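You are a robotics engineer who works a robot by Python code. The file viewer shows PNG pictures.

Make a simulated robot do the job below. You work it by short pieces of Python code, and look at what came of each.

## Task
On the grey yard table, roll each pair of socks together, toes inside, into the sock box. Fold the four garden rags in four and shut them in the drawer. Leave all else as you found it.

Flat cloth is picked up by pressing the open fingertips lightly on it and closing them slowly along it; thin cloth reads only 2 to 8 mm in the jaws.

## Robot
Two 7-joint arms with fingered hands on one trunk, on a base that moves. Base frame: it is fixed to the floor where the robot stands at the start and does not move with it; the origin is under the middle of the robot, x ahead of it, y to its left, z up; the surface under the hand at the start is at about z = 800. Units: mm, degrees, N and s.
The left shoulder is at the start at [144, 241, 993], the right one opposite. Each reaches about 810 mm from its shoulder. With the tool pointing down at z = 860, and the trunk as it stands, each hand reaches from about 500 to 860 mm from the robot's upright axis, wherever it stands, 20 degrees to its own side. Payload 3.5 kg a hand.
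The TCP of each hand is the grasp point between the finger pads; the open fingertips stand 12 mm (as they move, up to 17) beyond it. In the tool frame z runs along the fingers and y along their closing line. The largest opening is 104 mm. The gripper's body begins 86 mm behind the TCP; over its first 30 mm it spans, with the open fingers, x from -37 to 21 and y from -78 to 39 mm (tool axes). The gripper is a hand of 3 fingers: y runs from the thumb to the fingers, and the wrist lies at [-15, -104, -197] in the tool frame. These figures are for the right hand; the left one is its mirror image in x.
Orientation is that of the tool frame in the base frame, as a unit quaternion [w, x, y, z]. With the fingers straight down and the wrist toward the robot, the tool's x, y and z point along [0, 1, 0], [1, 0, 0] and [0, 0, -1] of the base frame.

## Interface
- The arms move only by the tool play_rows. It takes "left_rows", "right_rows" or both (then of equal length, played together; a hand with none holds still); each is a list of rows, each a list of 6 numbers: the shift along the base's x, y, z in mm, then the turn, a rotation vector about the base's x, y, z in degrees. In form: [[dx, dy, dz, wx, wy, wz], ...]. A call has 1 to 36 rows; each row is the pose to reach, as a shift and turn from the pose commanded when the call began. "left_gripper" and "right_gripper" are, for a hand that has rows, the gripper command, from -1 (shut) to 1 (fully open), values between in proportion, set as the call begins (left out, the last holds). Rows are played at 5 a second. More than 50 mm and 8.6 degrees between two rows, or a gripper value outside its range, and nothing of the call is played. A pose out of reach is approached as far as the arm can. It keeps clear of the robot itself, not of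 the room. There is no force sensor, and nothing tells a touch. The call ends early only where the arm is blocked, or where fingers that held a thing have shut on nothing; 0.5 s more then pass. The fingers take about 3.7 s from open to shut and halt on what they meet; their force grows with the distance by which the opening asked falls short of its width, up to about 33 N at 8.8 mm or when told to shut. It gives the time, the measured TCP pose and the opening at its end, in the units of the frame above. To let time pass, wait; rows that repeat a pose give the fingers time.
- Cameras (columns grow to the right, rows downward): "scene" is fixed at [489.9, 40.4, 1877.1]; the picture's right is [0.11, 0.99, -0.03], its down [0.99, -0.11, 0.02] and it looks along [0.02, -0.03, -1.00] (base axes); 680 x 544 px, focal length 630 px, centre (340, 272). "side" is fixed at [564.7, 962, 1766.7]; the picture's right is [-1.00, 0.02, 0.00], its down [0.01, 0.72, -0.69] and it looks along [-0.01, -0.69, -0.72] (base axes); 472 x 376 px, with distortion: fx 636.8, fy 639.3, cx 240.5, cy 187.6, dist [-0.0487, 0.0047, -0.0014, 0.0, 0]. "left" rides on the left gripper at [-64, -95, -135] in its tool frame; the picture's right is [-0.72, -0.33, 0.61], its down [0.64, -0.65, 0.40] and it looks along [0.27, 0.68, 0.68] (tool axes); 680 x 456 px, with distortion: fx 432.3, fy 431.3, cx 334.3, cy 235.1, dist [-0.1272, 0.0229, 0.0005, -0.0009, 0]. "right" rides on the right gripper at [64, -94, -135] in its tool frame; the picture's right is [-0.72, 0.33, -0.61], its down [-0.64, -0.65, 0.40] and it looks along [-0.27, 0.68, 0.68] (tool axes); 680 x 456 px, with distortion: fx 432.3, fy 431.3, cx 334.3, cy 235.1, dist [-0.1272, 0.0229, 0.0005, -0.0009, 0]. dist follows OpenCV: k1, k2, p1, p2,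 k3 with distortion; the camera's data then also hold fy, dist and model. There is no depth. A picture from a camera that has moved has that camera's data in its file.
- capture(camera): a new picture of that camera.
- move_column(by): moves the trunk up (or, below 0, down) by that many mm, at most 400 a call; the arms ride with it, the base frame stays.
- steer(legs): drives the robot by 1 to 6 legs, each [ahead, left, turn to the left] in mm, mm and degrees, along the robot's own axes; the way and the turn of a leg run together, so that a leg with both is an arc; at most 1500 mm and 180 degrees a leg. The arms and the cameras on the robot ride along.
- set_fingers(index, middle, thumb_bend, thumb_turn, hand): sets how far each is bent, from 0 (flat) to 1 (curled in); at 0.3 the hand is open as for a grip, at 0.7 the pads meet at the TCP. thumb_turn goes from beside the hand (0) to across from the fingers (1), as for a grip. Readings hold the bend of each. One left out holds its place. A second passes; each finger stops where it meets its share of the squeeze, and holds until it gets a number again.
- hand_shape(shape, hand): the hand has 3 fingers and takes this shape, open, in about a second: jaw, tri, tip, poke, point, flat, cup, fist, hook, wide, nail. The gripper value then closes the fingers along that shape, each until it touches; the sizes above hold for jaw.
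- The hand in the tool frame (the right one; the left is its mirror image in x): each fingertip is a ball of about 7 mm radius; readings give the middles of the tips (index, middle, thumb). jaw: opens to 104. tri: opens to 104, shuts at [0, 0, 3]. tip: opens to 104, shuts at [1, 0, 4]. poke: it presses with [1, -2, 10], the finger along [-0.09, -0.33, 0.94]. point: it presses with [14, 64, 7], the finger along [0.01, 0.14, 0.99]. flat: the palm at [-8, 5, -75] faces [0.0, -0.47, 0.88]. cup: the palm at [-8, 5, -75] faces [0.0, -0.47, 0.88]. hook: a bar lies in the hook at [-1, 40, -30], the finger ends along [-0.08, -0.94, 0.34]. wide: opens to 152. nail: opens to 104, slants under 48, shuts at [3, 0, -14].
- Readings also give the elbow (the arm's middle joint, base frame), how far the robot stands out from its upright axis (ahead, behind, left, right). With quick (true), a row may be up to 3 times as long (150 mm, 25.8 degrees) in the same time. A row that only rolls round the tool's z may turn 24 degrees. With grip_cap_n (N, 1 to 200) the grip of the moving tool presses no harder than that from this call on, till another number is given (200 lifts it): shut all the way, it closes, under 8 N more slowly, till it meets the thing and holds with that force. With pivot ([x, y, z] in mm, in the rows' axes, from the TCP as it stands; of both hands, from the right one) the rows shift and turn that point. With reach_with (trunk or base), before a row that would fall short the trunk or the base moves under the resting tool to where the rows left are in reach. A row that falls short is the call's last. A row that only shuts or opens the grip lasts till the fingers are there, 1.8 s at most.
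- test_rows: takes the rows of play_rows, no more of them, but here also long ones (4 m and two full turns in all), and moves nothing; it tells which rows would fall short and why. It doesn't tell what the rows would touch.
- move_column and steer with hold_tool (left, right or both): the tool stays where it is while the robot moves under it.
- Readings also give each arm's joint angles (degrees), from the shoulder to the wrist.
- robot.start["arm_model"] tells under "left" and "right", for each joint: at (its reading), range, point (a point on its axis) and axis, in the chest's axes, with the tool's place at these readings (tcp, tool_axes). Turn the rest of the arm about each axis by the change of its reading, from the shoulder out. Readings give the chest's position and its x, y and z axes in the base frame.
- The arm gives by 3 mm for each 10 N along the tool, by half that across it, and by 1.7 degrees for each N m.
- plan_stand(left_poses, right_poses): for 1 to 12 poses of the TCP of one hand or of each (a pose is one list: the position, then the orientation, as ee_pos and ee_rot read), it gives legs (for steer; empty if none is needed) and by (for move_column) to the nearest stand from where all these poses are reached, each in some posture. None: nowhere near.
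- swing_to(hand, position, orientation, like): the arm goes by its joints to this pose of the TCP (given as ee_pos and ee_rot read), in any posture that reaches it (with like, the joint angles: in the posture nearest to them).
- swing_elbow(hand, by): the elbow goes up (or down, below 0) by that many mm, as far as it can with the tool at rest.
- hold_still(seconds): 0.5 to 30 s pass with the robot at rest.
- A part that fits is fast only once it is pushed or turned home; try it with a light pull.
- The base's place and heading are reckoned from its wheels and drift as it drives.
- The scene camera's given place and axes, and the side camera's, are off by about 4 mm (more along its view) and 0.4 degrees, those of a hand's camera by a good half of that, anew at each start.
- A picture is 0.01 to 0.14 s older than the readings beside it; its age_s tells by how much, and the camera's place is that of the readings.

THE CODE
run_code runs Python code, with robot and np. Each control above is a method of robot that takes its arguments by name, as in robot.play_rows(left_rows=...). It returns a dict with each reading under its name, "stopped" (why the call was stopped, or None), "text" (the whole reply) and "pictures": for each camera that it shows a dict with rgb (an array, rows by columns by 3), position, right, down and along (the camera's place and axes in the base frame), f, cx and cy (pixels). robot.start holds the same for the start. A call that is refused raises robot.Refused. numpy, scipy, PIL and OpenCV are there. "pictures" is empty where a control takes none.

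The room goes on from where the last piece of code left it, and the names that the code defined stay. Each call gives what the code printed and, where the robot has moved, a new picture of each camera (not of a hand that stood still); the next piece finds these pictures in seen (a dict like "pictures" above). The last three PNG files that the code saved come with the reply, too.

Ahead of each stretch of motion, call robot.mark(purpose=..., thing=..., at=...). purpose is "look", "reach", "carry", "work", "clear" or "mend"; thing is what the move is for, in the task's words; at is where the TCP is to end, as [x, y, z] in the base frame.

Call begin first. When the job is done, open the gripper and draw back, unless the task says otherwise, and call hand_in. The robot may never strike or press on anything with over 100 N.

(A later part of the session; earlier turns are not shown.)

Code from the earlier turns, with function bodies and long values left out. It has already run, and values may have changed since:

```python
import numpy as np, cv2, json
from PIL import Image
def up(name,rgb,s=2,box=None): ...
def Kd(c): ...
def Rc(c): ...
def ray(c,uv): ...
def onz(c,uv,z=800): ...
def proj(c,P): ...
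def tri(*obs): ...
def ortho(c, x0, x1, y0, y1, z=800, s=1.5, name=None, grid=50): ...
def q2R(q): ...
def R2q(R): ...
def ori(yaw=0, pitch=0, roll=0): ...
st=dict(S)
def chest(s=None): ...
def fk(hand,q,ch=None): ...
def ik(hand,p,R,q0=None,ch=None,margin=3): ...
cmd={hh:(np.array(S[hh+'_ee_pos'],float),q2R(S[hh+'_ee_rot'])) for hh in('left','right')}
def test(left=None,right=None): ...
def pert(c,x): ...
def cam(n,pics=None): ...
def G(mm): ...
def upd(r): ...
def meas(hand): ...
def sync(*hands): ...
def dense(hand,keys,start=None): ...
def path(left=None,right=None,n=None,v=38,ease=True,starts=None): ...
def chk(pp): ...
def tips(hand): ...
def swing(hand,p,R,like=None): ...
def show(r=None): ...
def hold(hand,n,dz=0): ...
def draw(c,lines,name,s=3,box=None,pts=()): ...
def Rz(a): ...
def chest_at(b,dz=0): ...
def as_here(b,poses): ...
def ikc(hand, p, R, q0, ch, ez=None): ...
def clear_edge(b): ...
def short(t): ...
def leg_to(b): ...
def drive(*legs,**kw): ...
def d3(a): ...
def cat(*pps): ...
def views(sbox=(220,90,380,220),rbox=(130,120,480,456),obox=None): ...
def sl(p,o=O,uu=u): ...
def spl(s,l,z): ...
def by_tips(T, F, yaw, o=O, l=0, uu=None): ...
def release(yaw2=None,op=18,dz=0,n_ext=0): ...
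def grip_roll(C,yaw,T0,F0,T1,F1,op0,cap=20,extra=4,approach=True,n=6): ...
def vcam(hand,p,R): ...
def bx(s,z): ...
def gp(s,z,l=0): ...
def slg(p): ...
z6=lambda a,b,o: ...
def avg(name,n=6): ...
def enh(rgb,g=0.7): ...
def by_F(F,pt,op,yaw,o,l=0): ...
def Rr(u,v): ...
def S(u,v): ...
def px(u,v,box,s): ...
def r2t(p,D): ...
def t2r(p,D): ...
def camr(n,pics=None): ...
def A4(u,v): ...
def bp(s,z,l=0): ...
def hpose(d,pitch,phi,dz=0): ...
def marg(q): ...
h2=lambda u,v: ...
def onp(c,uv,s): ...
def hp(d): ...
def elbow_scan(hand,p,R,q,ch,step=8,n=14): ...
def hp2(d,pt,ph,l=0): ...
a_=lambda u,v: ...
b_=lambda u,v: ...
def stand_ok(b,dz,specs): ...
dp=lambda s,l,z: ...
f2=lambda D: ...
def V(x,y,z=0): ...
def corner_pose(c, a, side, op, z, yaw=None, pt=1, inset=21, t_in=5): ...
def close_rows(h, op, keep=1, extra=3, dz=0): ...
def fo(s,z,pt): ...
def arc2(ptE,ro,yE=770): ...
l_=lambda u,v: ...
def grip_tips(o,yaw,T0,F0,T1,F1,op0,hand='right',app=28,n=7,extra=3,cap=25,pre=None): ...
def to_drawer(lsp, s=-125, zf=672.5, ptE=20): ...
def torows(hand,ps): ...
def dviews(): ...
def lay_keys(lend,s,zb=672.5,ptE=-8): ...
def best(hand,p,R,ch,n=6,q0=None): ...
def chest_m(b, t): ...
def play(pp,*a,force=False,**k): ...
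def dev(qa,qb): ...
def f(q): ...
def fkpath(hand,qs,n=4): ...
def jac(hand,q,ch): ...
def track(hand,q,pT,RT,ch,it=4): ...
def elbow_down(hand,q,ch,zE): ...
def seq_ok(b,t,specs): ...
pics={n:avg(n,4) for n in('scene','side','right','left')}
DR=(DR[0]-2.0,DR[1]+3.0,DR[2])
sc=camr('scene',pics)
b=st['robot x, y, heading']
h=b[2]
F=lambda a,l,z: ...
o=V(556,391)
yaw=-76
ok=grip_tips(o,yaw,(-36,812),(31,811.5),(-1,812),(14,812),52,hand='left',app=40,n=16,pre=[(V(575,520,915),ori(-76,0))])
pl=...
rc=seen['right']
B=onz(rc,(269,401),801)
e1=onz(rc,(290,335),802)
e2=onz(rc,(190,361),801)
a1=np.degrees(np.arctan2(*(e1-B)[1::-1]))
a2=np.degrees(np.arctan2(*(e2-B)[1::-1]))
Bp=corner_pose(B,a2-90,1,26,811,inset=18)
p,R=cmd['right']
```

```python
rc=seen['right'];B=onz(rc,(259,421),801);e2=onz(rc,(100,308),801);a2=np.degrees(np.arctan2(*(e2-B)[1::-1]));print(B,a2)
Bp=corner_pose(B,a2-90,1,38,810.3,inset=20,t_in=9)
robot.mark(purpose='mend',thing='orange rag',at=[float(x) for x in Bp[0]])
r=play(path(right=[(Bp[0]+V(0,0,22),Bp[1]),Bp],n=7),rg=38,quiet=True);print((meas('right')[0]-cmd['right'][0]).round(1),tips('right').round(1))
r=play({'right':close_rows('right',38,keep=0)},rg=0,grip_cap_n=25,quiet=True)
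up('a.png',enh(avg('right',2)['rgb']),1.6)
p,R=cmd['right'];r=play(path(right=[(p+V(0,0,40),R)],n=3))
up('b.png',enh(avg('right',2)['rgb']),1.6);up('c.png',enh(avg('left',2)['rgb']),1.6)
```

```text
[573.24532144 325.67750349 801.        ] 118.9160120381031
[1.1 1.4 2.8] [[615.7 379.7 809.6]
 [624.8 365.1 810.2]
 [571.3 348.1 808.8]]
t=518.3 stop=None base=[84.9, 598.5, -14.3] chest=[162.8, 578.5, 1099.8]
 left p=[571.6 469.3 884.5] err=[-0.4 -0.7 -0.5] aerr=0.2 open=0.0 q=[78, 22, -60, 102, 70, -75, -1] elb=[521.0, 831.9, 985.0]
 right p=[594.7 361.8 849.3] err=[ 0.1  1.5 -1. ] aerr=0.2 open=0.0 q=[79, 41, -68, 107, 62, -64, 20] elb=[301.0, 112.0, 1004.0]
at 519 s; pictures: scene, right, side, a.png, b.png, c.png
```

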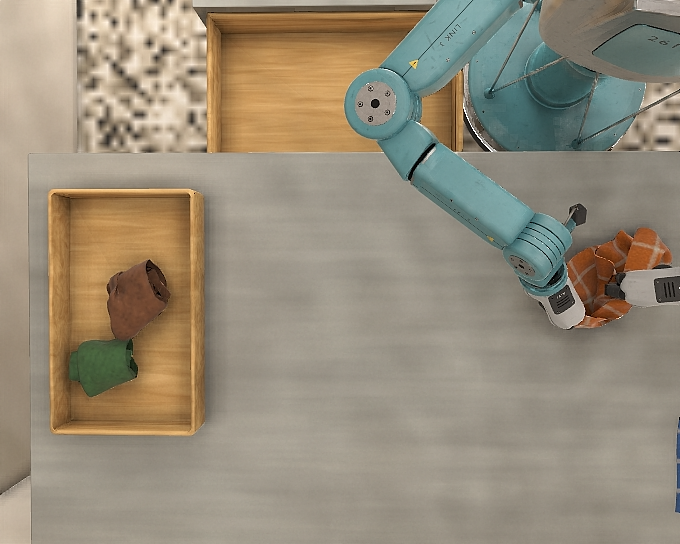

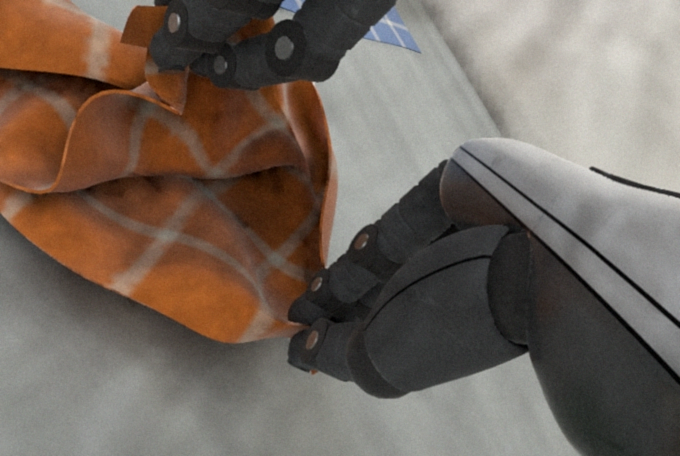

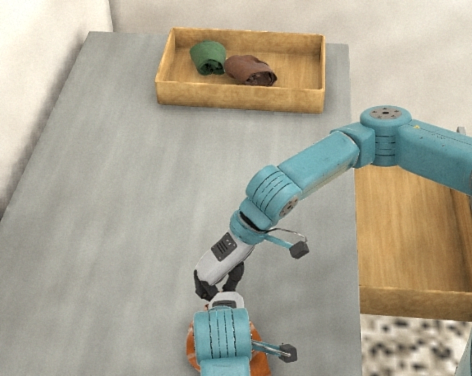

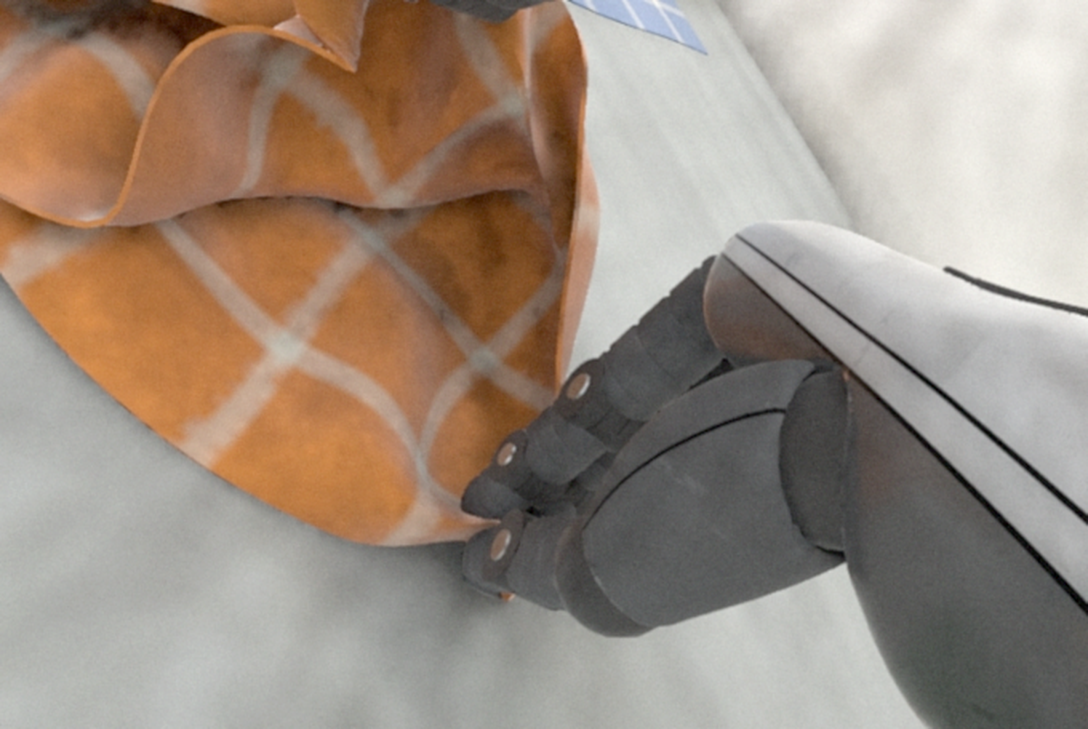

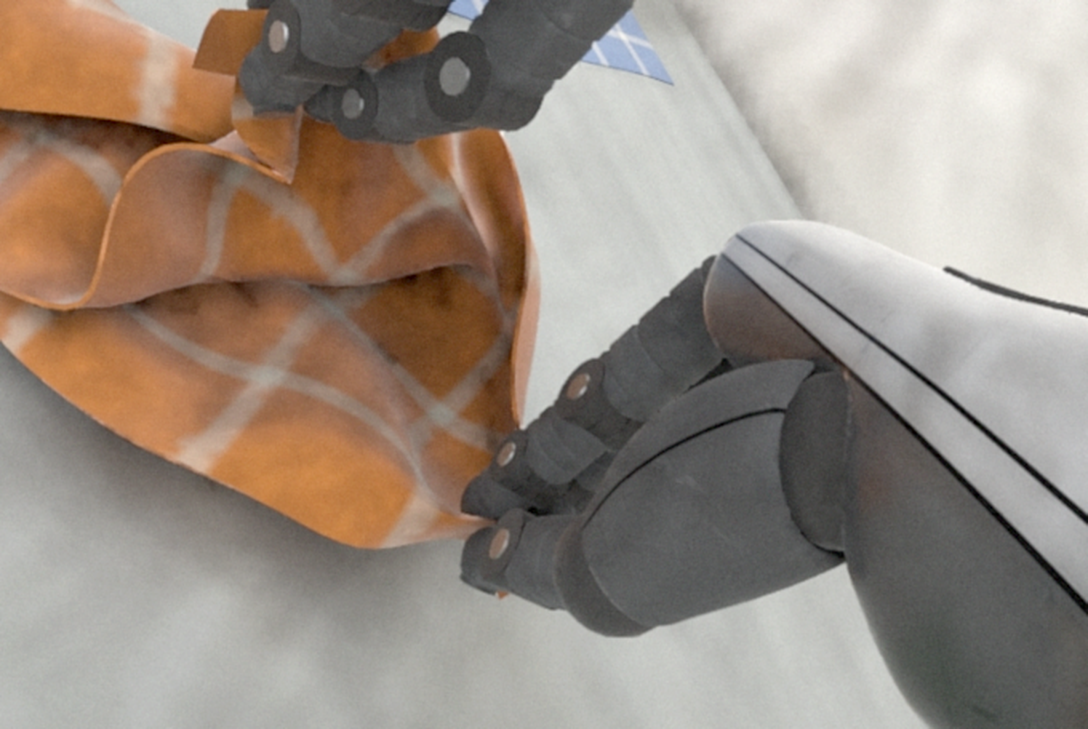

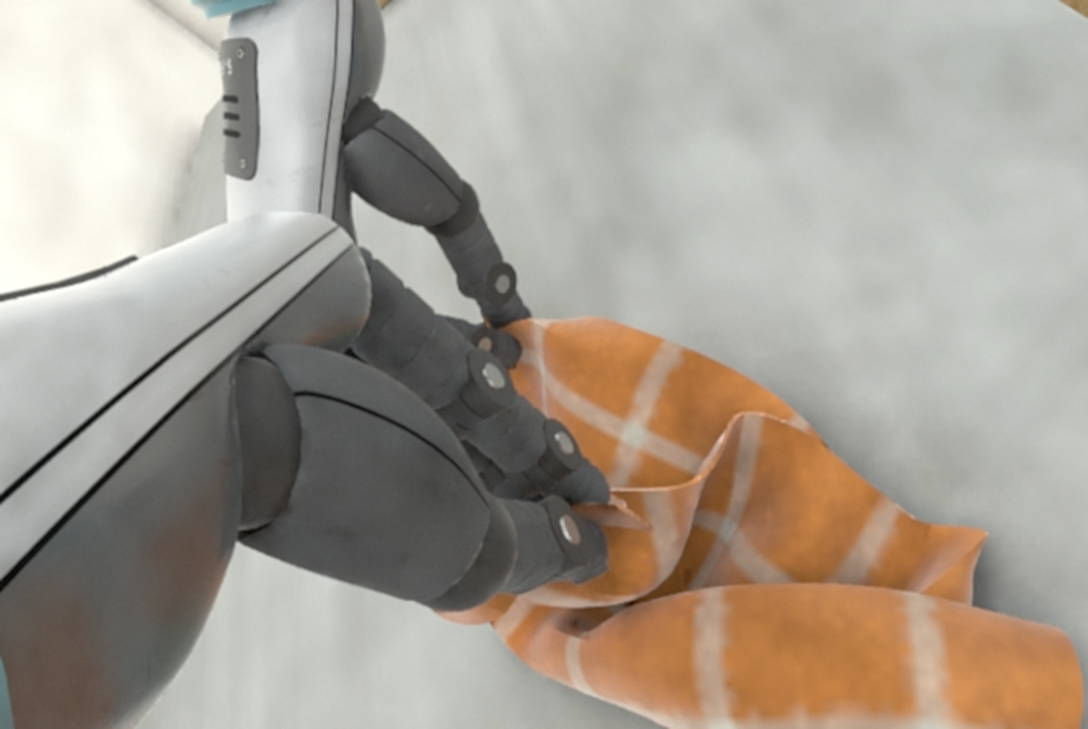

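```python
pp=path(left=[(V(590,510,980),ori(-100,0)),(F(565,92,1100),ori(h-108,0))],right=[(V(595,360,965),ori(48,0)),(F(575,-92,1100),ori(h+82,0))])
robot.mark(purpose='mend',thing='orange rag',at=[float(x) for x in F(570,0,1100)])
r=play(pp)
up('b.png',enh(avg('right',2)['rgb']),1.6);up('c.png',enh(avg('left',2)['rgb']),1.6);up('a.png',enh(avg('side',4)['rgb']),4,(70,150,330,376))
```

```text
t=520.8 stop=None base=[84.9, 598.6, -14.3] chest=[163.0, 578.6, 1099.4]
 left p=[ 651.5  554.  1099.5] err=[ 0.  -0.1 -0.5] aerr=0.3 open=0.0 q=[110, 15, -53, 52, 107, -108, -58] elb=[538.0, 789.0, 1149.0]
 right p=[ 617.3  374.7 1099.3] err=[ 0.3  1.6 -0.7] aerr=0.4 open=0.0 q=[109, 22, -57, 67, 102, -94, -30] elb=[378.0, 183.0, 1141.0]
at 524 s; pictures: scene, right, left, side, b.png, c.png, a.png
```

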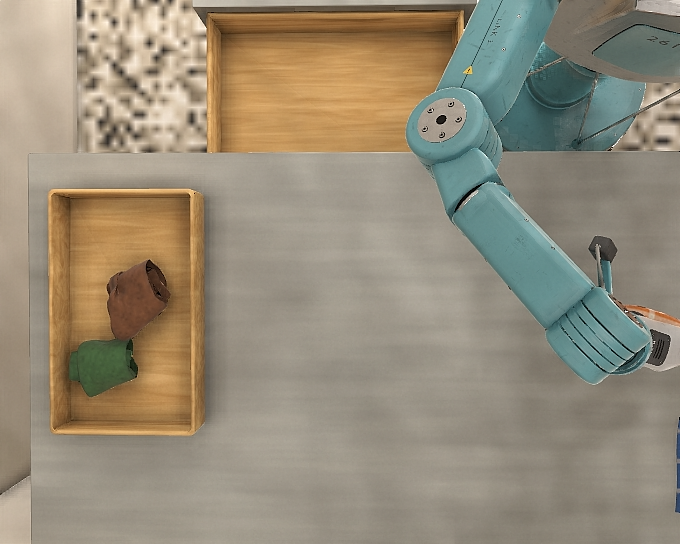

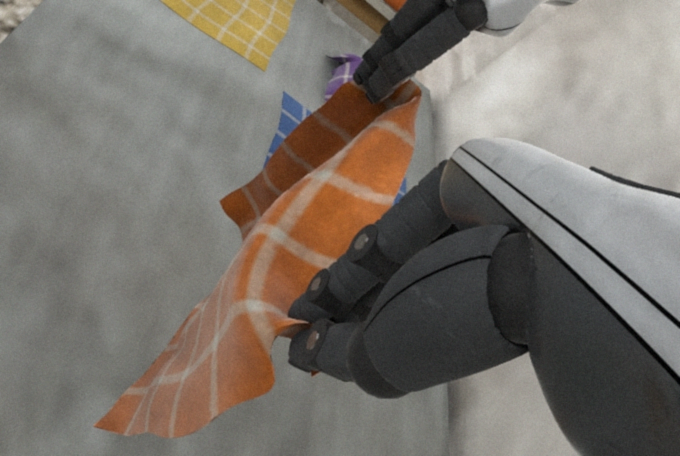

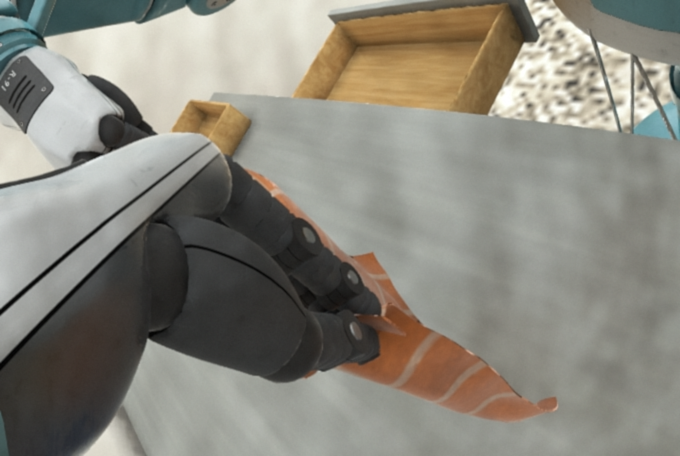

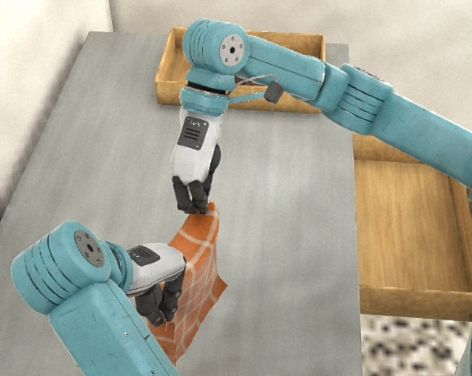

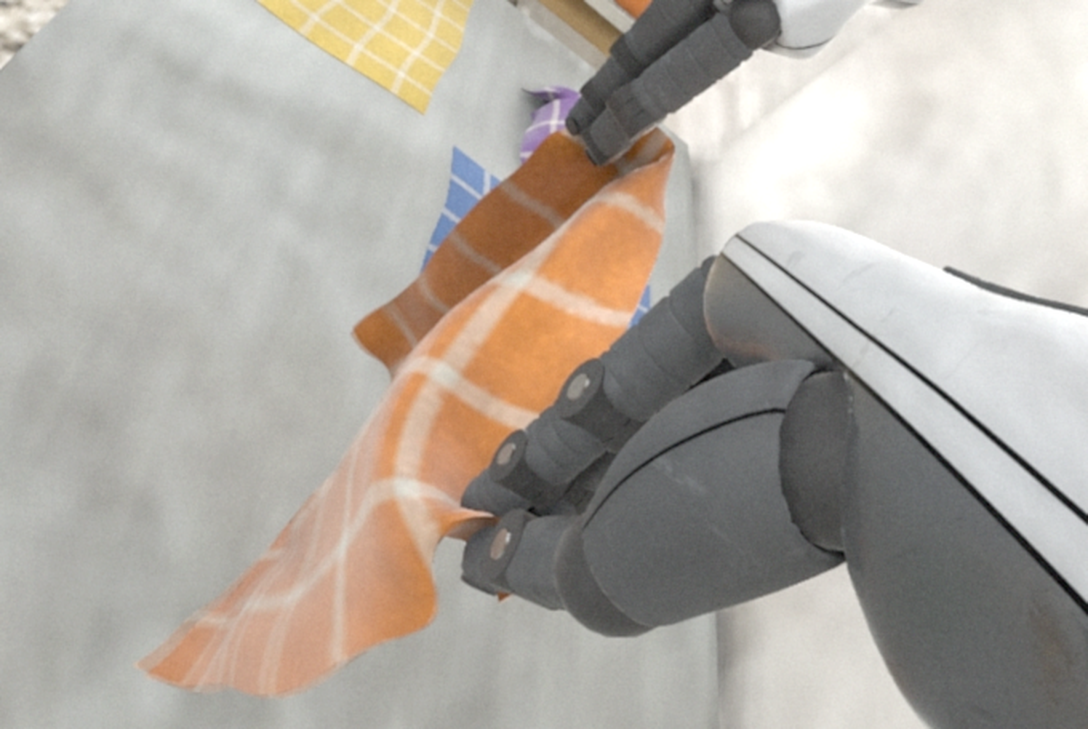

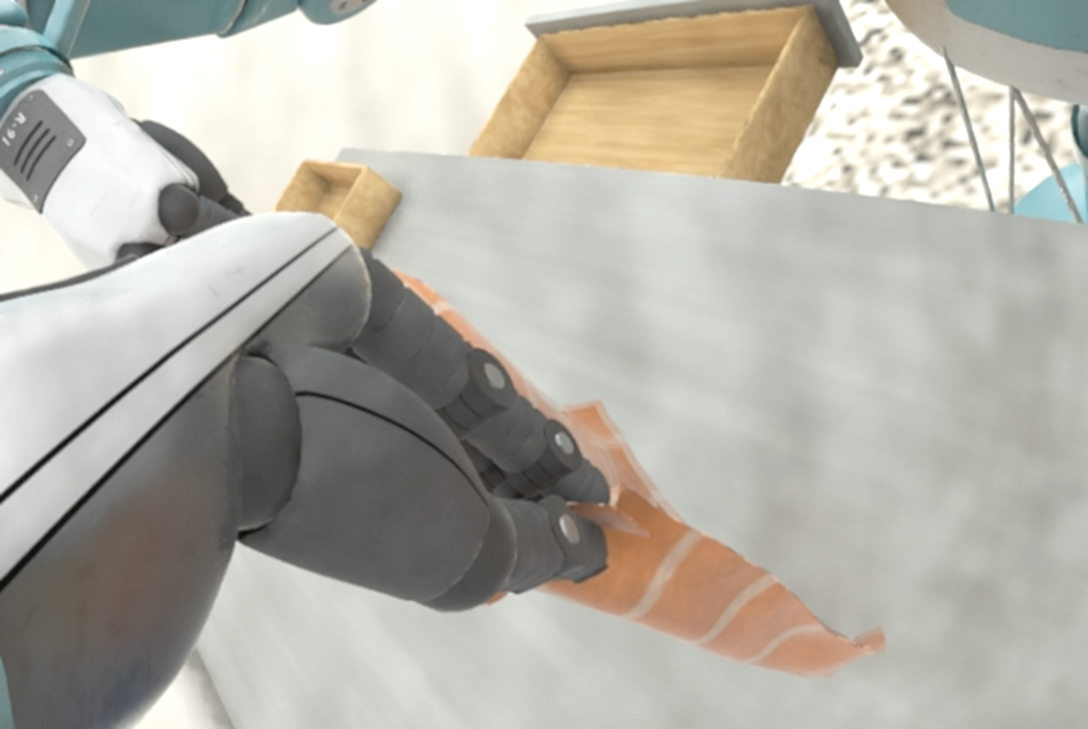

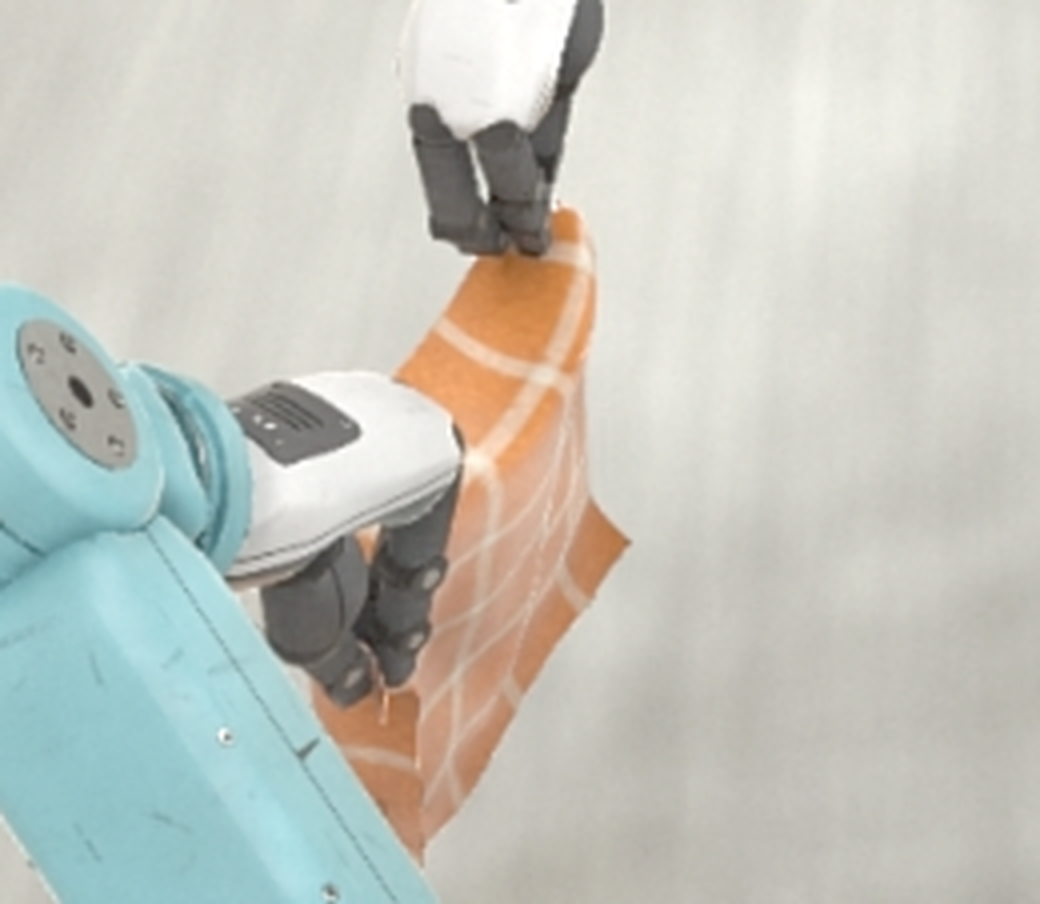

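```python
rc,lc=seen['right'],seen['left'];sd=camr('side')
def rel(p): 
    d=np.array(p)-V(b[0],b[1]);return np.round([d@d3(h),d@d3(h+90),p[2]])
for nm,a,c in(('BL',(221,202),(556,400)),('BR',(96,427),(373,253))):
    P,e=tri((rc,a),(lc,c));print(nm,rel(P),e)
print(rel(meas('left')[0]),rel(meas('right')[0]))
# left edge: stripe ends
for a,c in(((311,113),(437,333)),((284,146),(485,359)),((262,173),(521,392))):
    P,e=tri((rc,a),(lc,c));print(rel(P),e)
up('b.png',enh(rc['rgb']),4,(180,60,450,280));up('c.png',enh(lc['rgb']),4,(300,230,580,440))
```

```text
BL [552. 115. 863.] [0.3, 0.3]
BR [ 548. -129.  864.] [1.5, 1.5]
[ 565.   92. 1100.] [ 575.  -90. 1099.]
[ 552.   95. 1041.] [0.7, 0.7]
[554. 101. 992.] [2.1, 2.1]
[560. 112. 939.] [1.8, 1.8]
at 524 s; pictures: b.png, c.png
```

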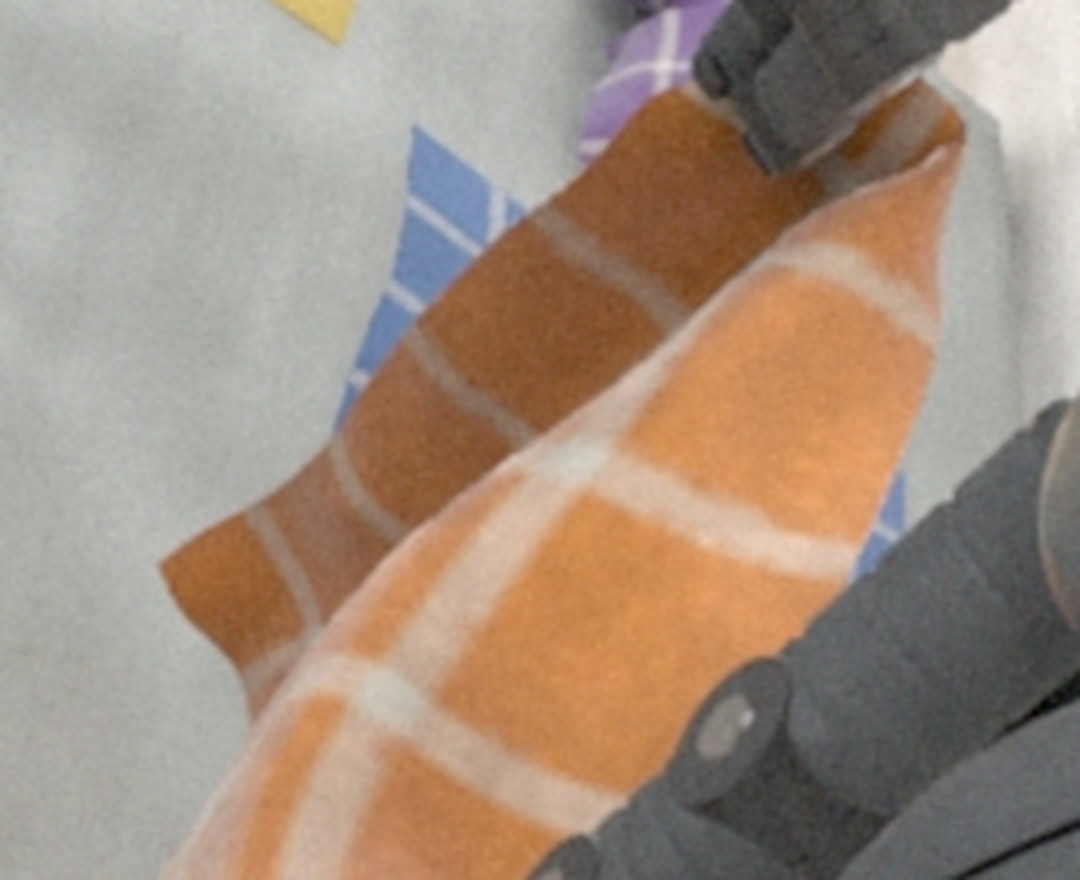

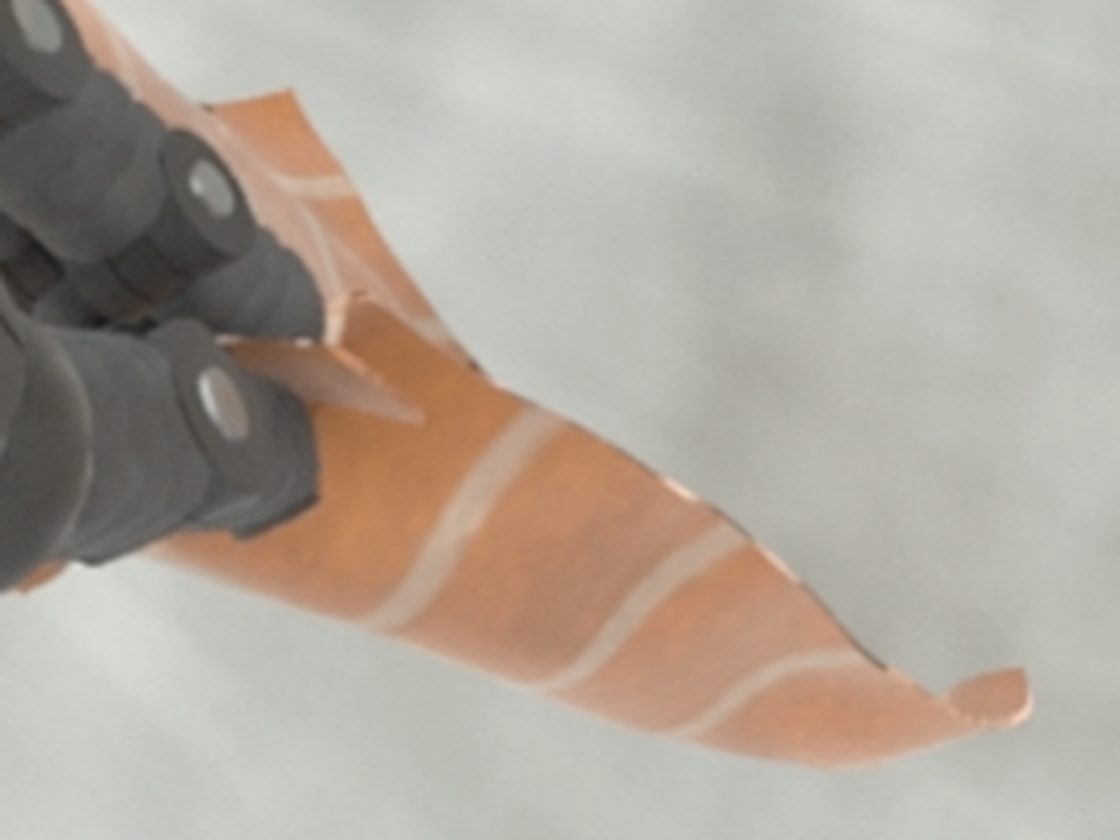

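```python
def lay2(ks,lc=-15,w=92,yr=82,yl=-108,dl=-10):
    L=[(F(a+dl,lc+w,z),ori(h+yl,0,ro)) for a,z,ro in ks];R=[(F(a,lc-w,z),ori(h+yr,0,-ro)) for a,z,ro in ks];return L,R
for ks in([(470,1090,0),(415,1060,0),(430,1010,0),(500,930,6),(580,865,14),(655,826,20)],):
    L,R=lay2(ks);pp=path(left=L,right=R,v=30);print(len(pp['left']),chk(pp))
```

```text
20 True
at 524 s; pictures: scene, side
```

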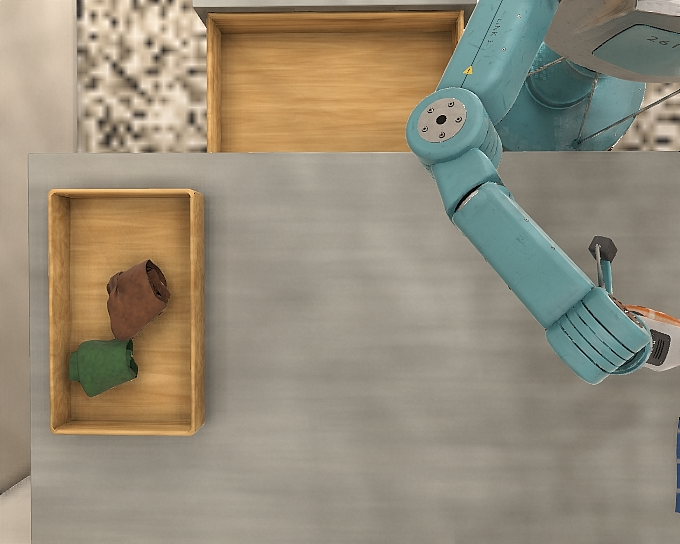

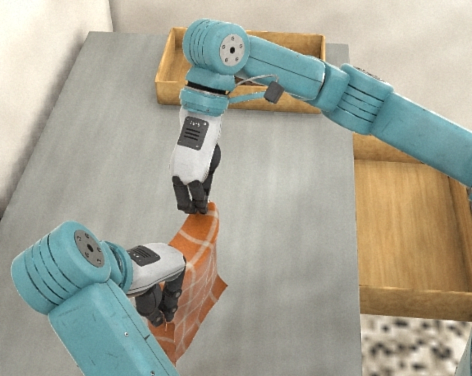

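```python
L,R=lay2(ks,w=94);pp=path(left=L,right=R,v=28)
robot.mark(purpose='mend',thing='orange rag',at=[float(x) for x in F(650,-15,826)])
r=play(pp)
up('b.png',enh(avg('right',2)['rgb']),1.6);up('c.png',enh(avg('left',2)['rgb']),1.6);up('a.png',enh(avg('scene',3)['rgb']),3,(440,150,680,450))
```

```text
t=529.2 stop=None base=[84.9, 598.5, -14.3] chest=[163.3, 578.4, 1098.8]
 left p=[725.7 523.  825.3] err=[-0.3  0.8 -0.7] aerr=0.3 open=0.0 q=[79, 20, -57, 61, 91, -73, -86] elb=[525.0, 820.0, 990.0]
 right p=[690.7 338.4 825.2] err=[ 0.2  1.1 -0.8] aerr=0.2 open=0.0 q=[79, 29, -65, 76, 80, -57, -51] elb=[343.0, 157.0, 994.0]
at 529 s; pictures: scene, right, left, side, b.png, c.png, a.png
```

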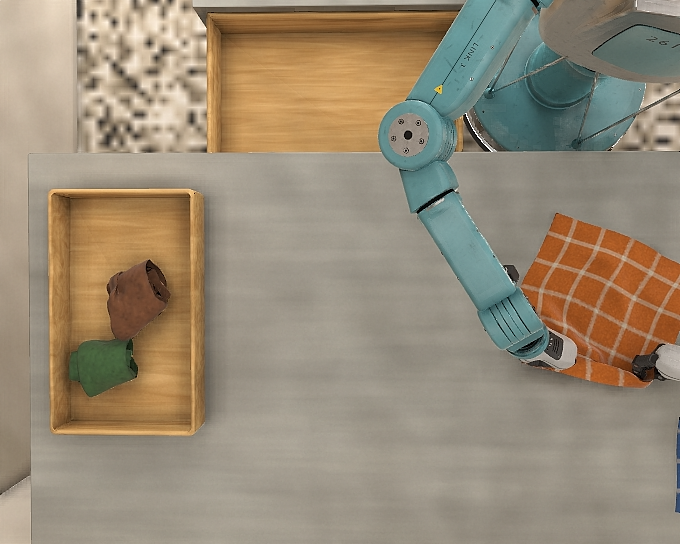

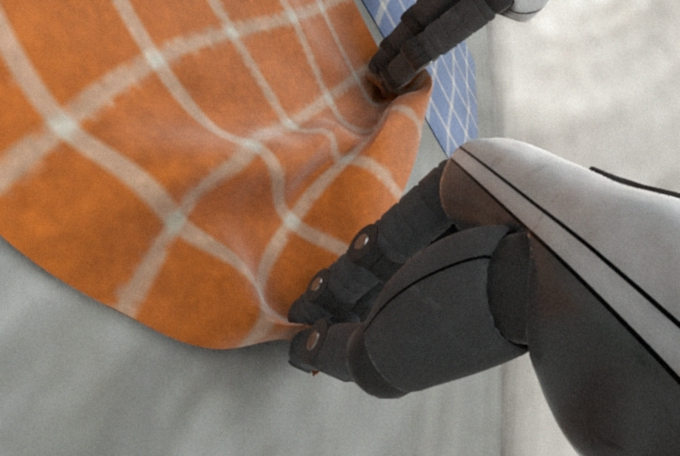

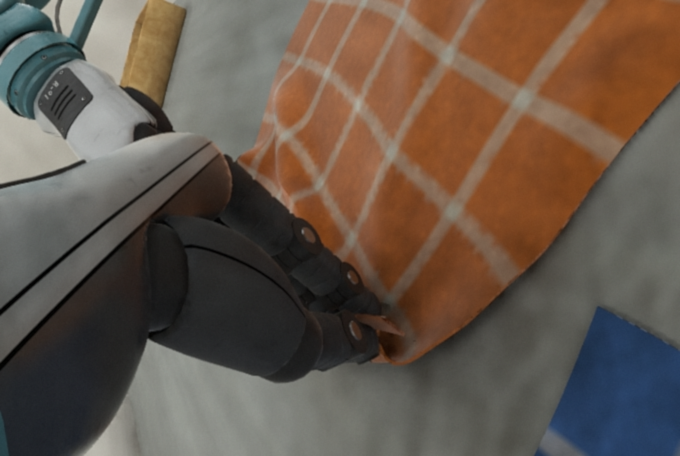

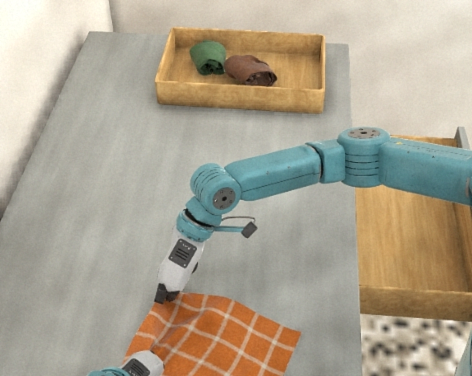

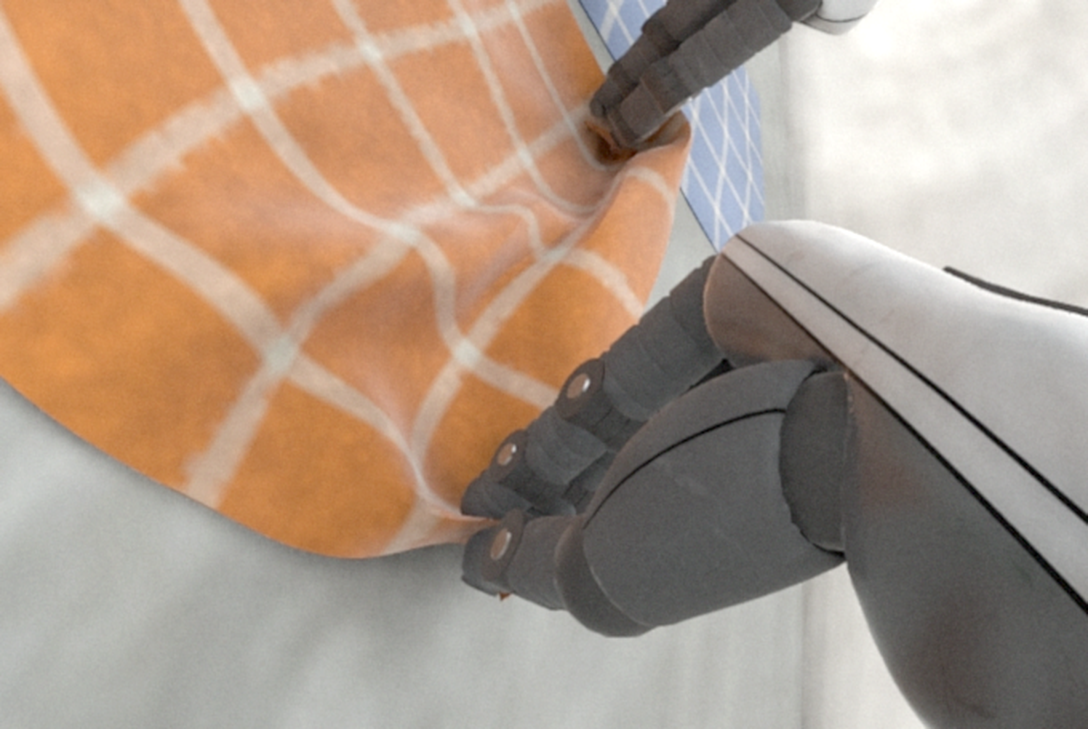

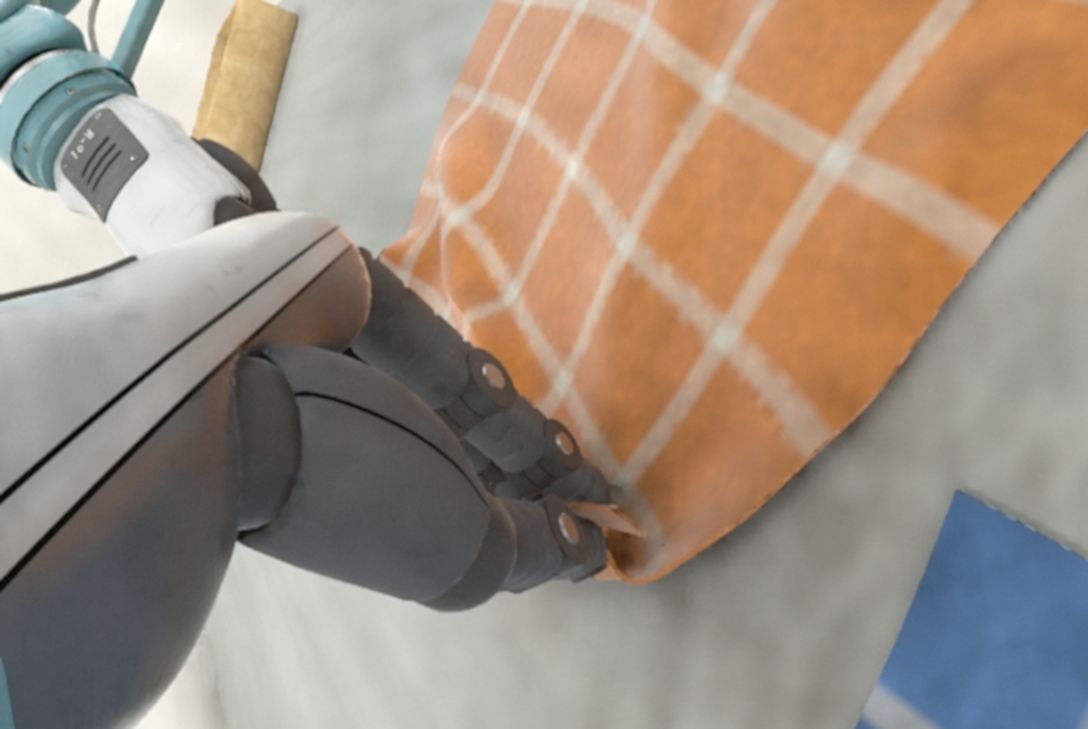

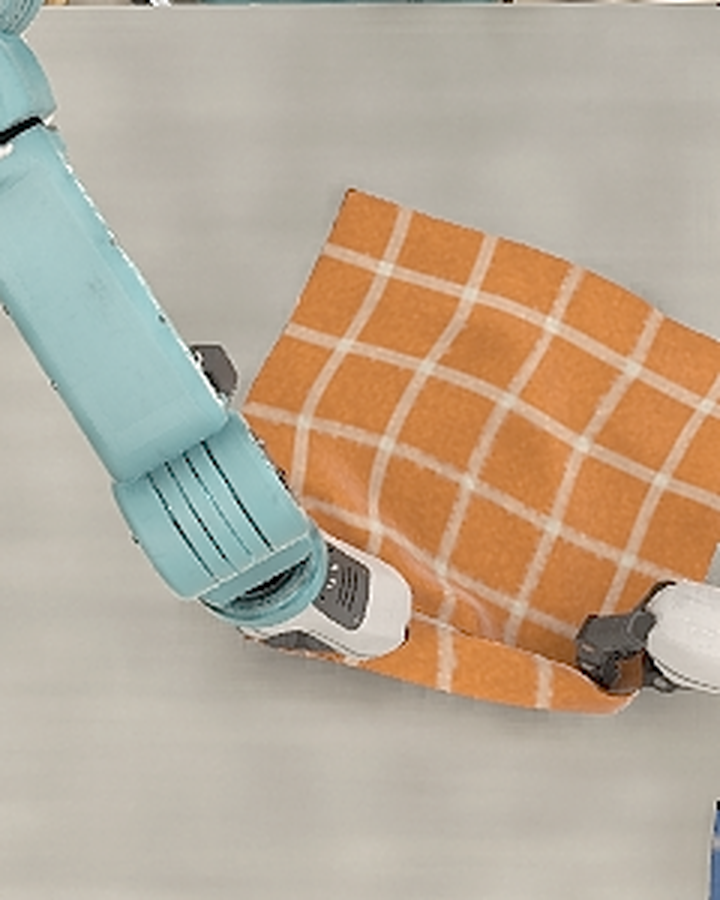

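```python
pl,Rl=cmd['left'];pr,Rr=cmd['right']
L1=[(pl+d3(h)*a+d3(h+90)*l+V(0,0,z),Rl) for a,l,z in((4,0,-1),(9,3,-3),(15,7,-4),(22,11,-3),(30,14,2))]
R1=[(pr+d3(h)*a+d3(h+90)*l+V(0,0,z),Rr) for a,l,z in((2,0,-1),(4,-2,-3),(6,-5,-4),(8,-8,-3),(10,-10,2))]
p2=path(left=[(L1[-1][0]+V(0,10,55),ori(h-95,0,15)),(F(560,125,905),ori(h-35,-8))],right=[(R1[-1][0]+V(0,-10,55),ori(h+70,0,-15)),(F(545,-165,905),ori(h+20,-8))],starts={'left':L1[-1],'right':R1[-1]})
robot.mark(purpose='clear',thing='orange rag',at=[float(x) for x in F(550,-15,905)])
r=play(cat({'left':L1,'right':R1},p2),lg=38,rg=38)
def tops(x0,x1,y0,y1,z=801,s=1.6,names=('left','right','scene'),name='a.png',grid=25):
    global pics
    pics={n:avg(n,3) for n in names}
    Image.fromarray(np.hstack([ortho(camr(n,pics),x0,x1,y0,y1,z=z,s=s,grid=grid) for n in names])).save(name)
tops(420,800,250,650,grid=50)
```

```text
t=533.3 stop=None base=[84.9, 598.5, -14.3] chest=[163.1, 578.5, 1099.4]
 left p=[655.2 588.2 903.9] err=[ 0.7  0.9 -1.1] aerr=0.2 open=39.2 q=[86, 37, -63, 103, 67, -82, 25] elb=[519.0, 905.0, 1030.0]
 right p=[571.  310.4 904.2] err=[ 0.7  1.  -0.8] aerr=0.1 open=38.9 q=[85, 43, -63, 111, 63, -86, 41] elb=[302.0, 103.0, 1034.0]
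at 533 s; pictures: scene, right, left, side, a.png
```

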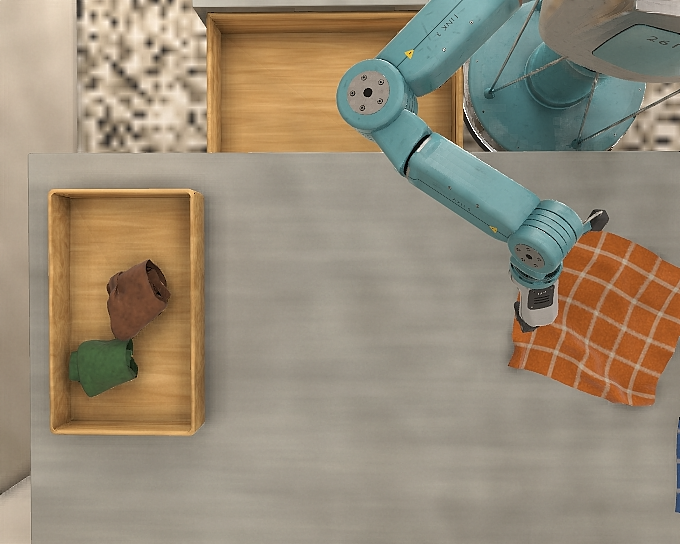

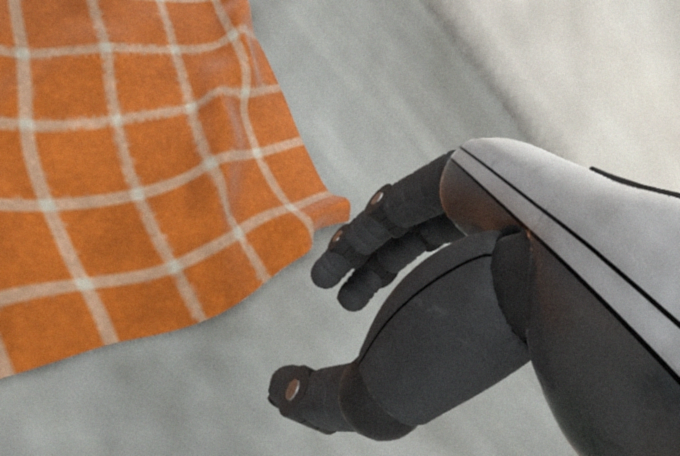

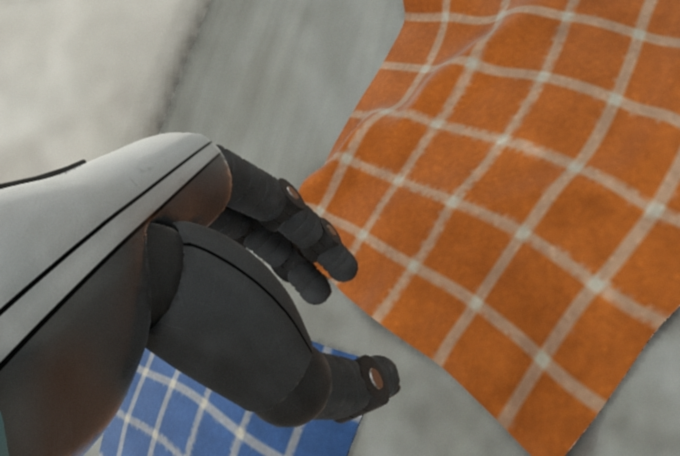

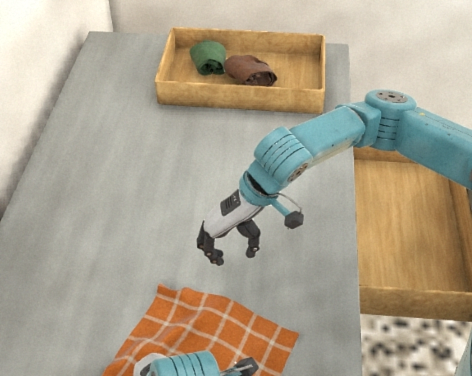

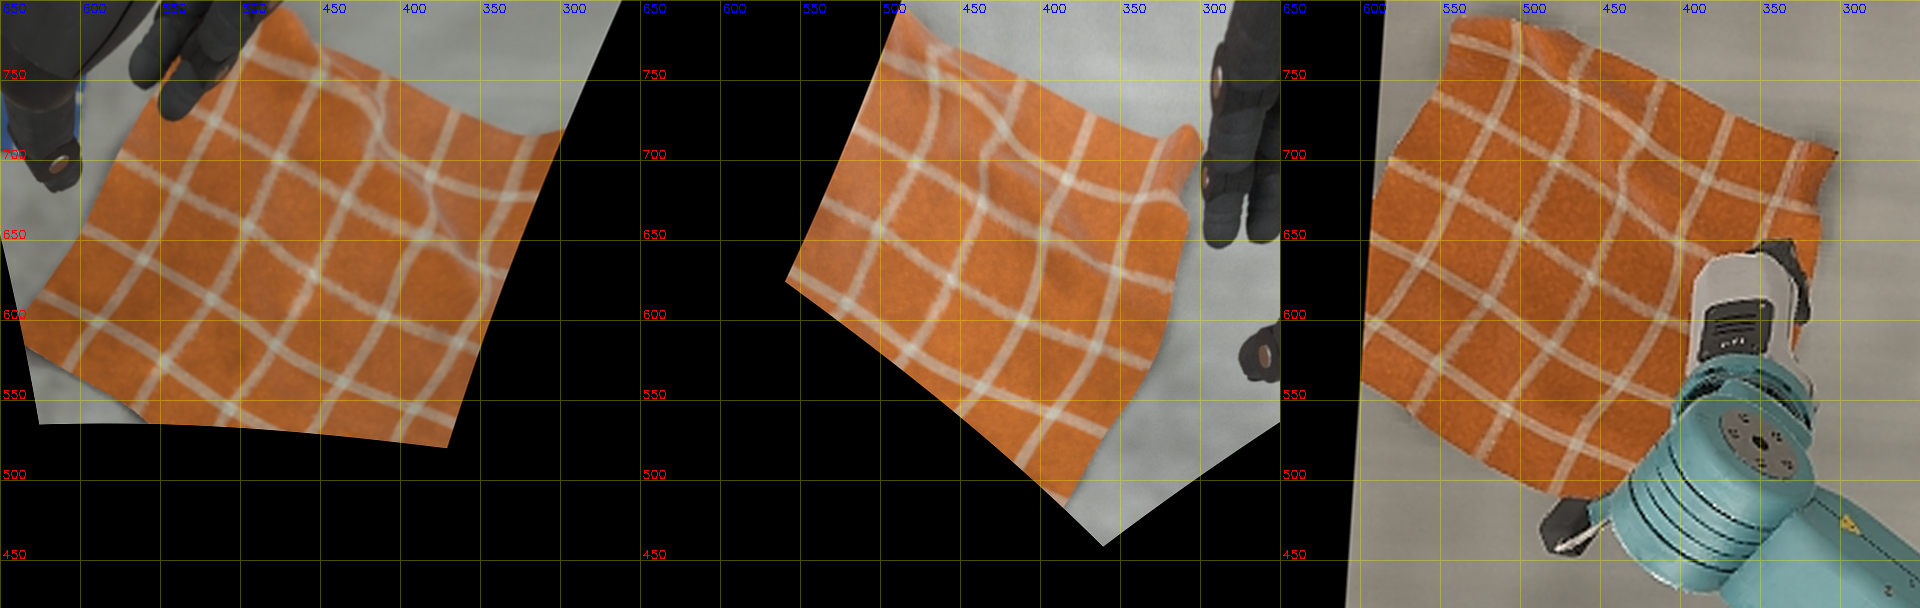

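```python
def pinch2(pl,yl,pr,yr,op,z=810.4,pt=0,app=25,pre=None,n=None):
    L=[(V(pl[0],pl[1],z+app),ori(yl,pt)),(V(pl[0],pl[1],z),ori(yl,pt))];R=[(V(pr[0],pr[1],z+app),ori(yr,pt)),(V(pr[0],pr[1],z),ori(yr,pt))]
    if pre: L=pre[0]+L;R=pre[1]+R
    r=play(path(left=L,right=R,n=n,v=28),lg=op,rg=op,quiet=True)
    for k in('left','right'): print(k,(meas(k)[0]-cmd[k][0]).round(1),tips(k)[:,2].round(1),st[k+'_opening'])
    N=int(np.ceil(op/5.6))+3
    r=play({'left':hold('left',N),'right':hold('right',N)},lg=0,rg=0,grip_cap_n=25,quiet=True)
    for k in('left','right'): print(k,st[k+'_opening'],np.round(st[k+'_fingertips'],1).tolist())
robot.mark(purpose='reach',thing='orange rag',at=[637.,455.,811.])
pinch2((693,558),-28,(581,351),-28,40)
def pair(a,l,z,w,dh=0,pt=0,yo=0):
    c=F(a,l,z);n=d3(h+dh+90);return (c+n*w/2,ori(h+dh-yo,pt)),(c-n*w/2,ori(h+dh+yo,pt))
def path2(ks,**kw): return path(left=[k[0] for k in ks],right=[k[1] for k in ks],**kw)
robot.mark(purpose='work',thing='orange rag',at=[float(x) for x in F(520,-10,965)])
r=play(path2([pair(565,-5,870,236,-12),pair(515,-10,968,238,-3,-6,8)],v=28))
up('b.png',enh(avg('right',2)['rgb']),1.6);up('c.png',enh(avg('left',2)['rgb']),1.6);up('a.png',enh(avg('side',4)['rgb']),4,(110,170,370,376))
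```

```text
left [0.2 0.  1.7] [807.9 808.3 809.4] 40.6
right [0.8 1.2 2.4] [809.8 808.1 809.6] 40.6
left 0.0 [[-6.2, 3.3, 4.3], [7.3, 3.5, 2.7], [0.2, -8.7, 3.4]]
right 0.0 [[6.8, 0.6, 3.2], [-6.7, 2.0, 3.2], [-1.2, -10.1, 2.5]]
t=542.6 stop=None base=[84.9, 598.5, -14.3] chest=[163.1, 578.4, 1099.5]
 left p=[613.1 580.5 967.5] err=[ 0.1 -0.4 -0.5] aerr=0.2 open=0.0 q=[91, 33, -60, 115, 61, -102, 59] elb=[531.0, 882.0, 1053.0]
 right p=[544.3 355.1 968.2] err=[0.5 1.9 0.2] aerr=0.2 open=0.0 q=[94, 36, -63, 119, 63, -102, 67] elb=[335.0, 125.0, 1068.0]
at 544 s; pictures: scene, right, left, side, b.png, c.png, a.png
```

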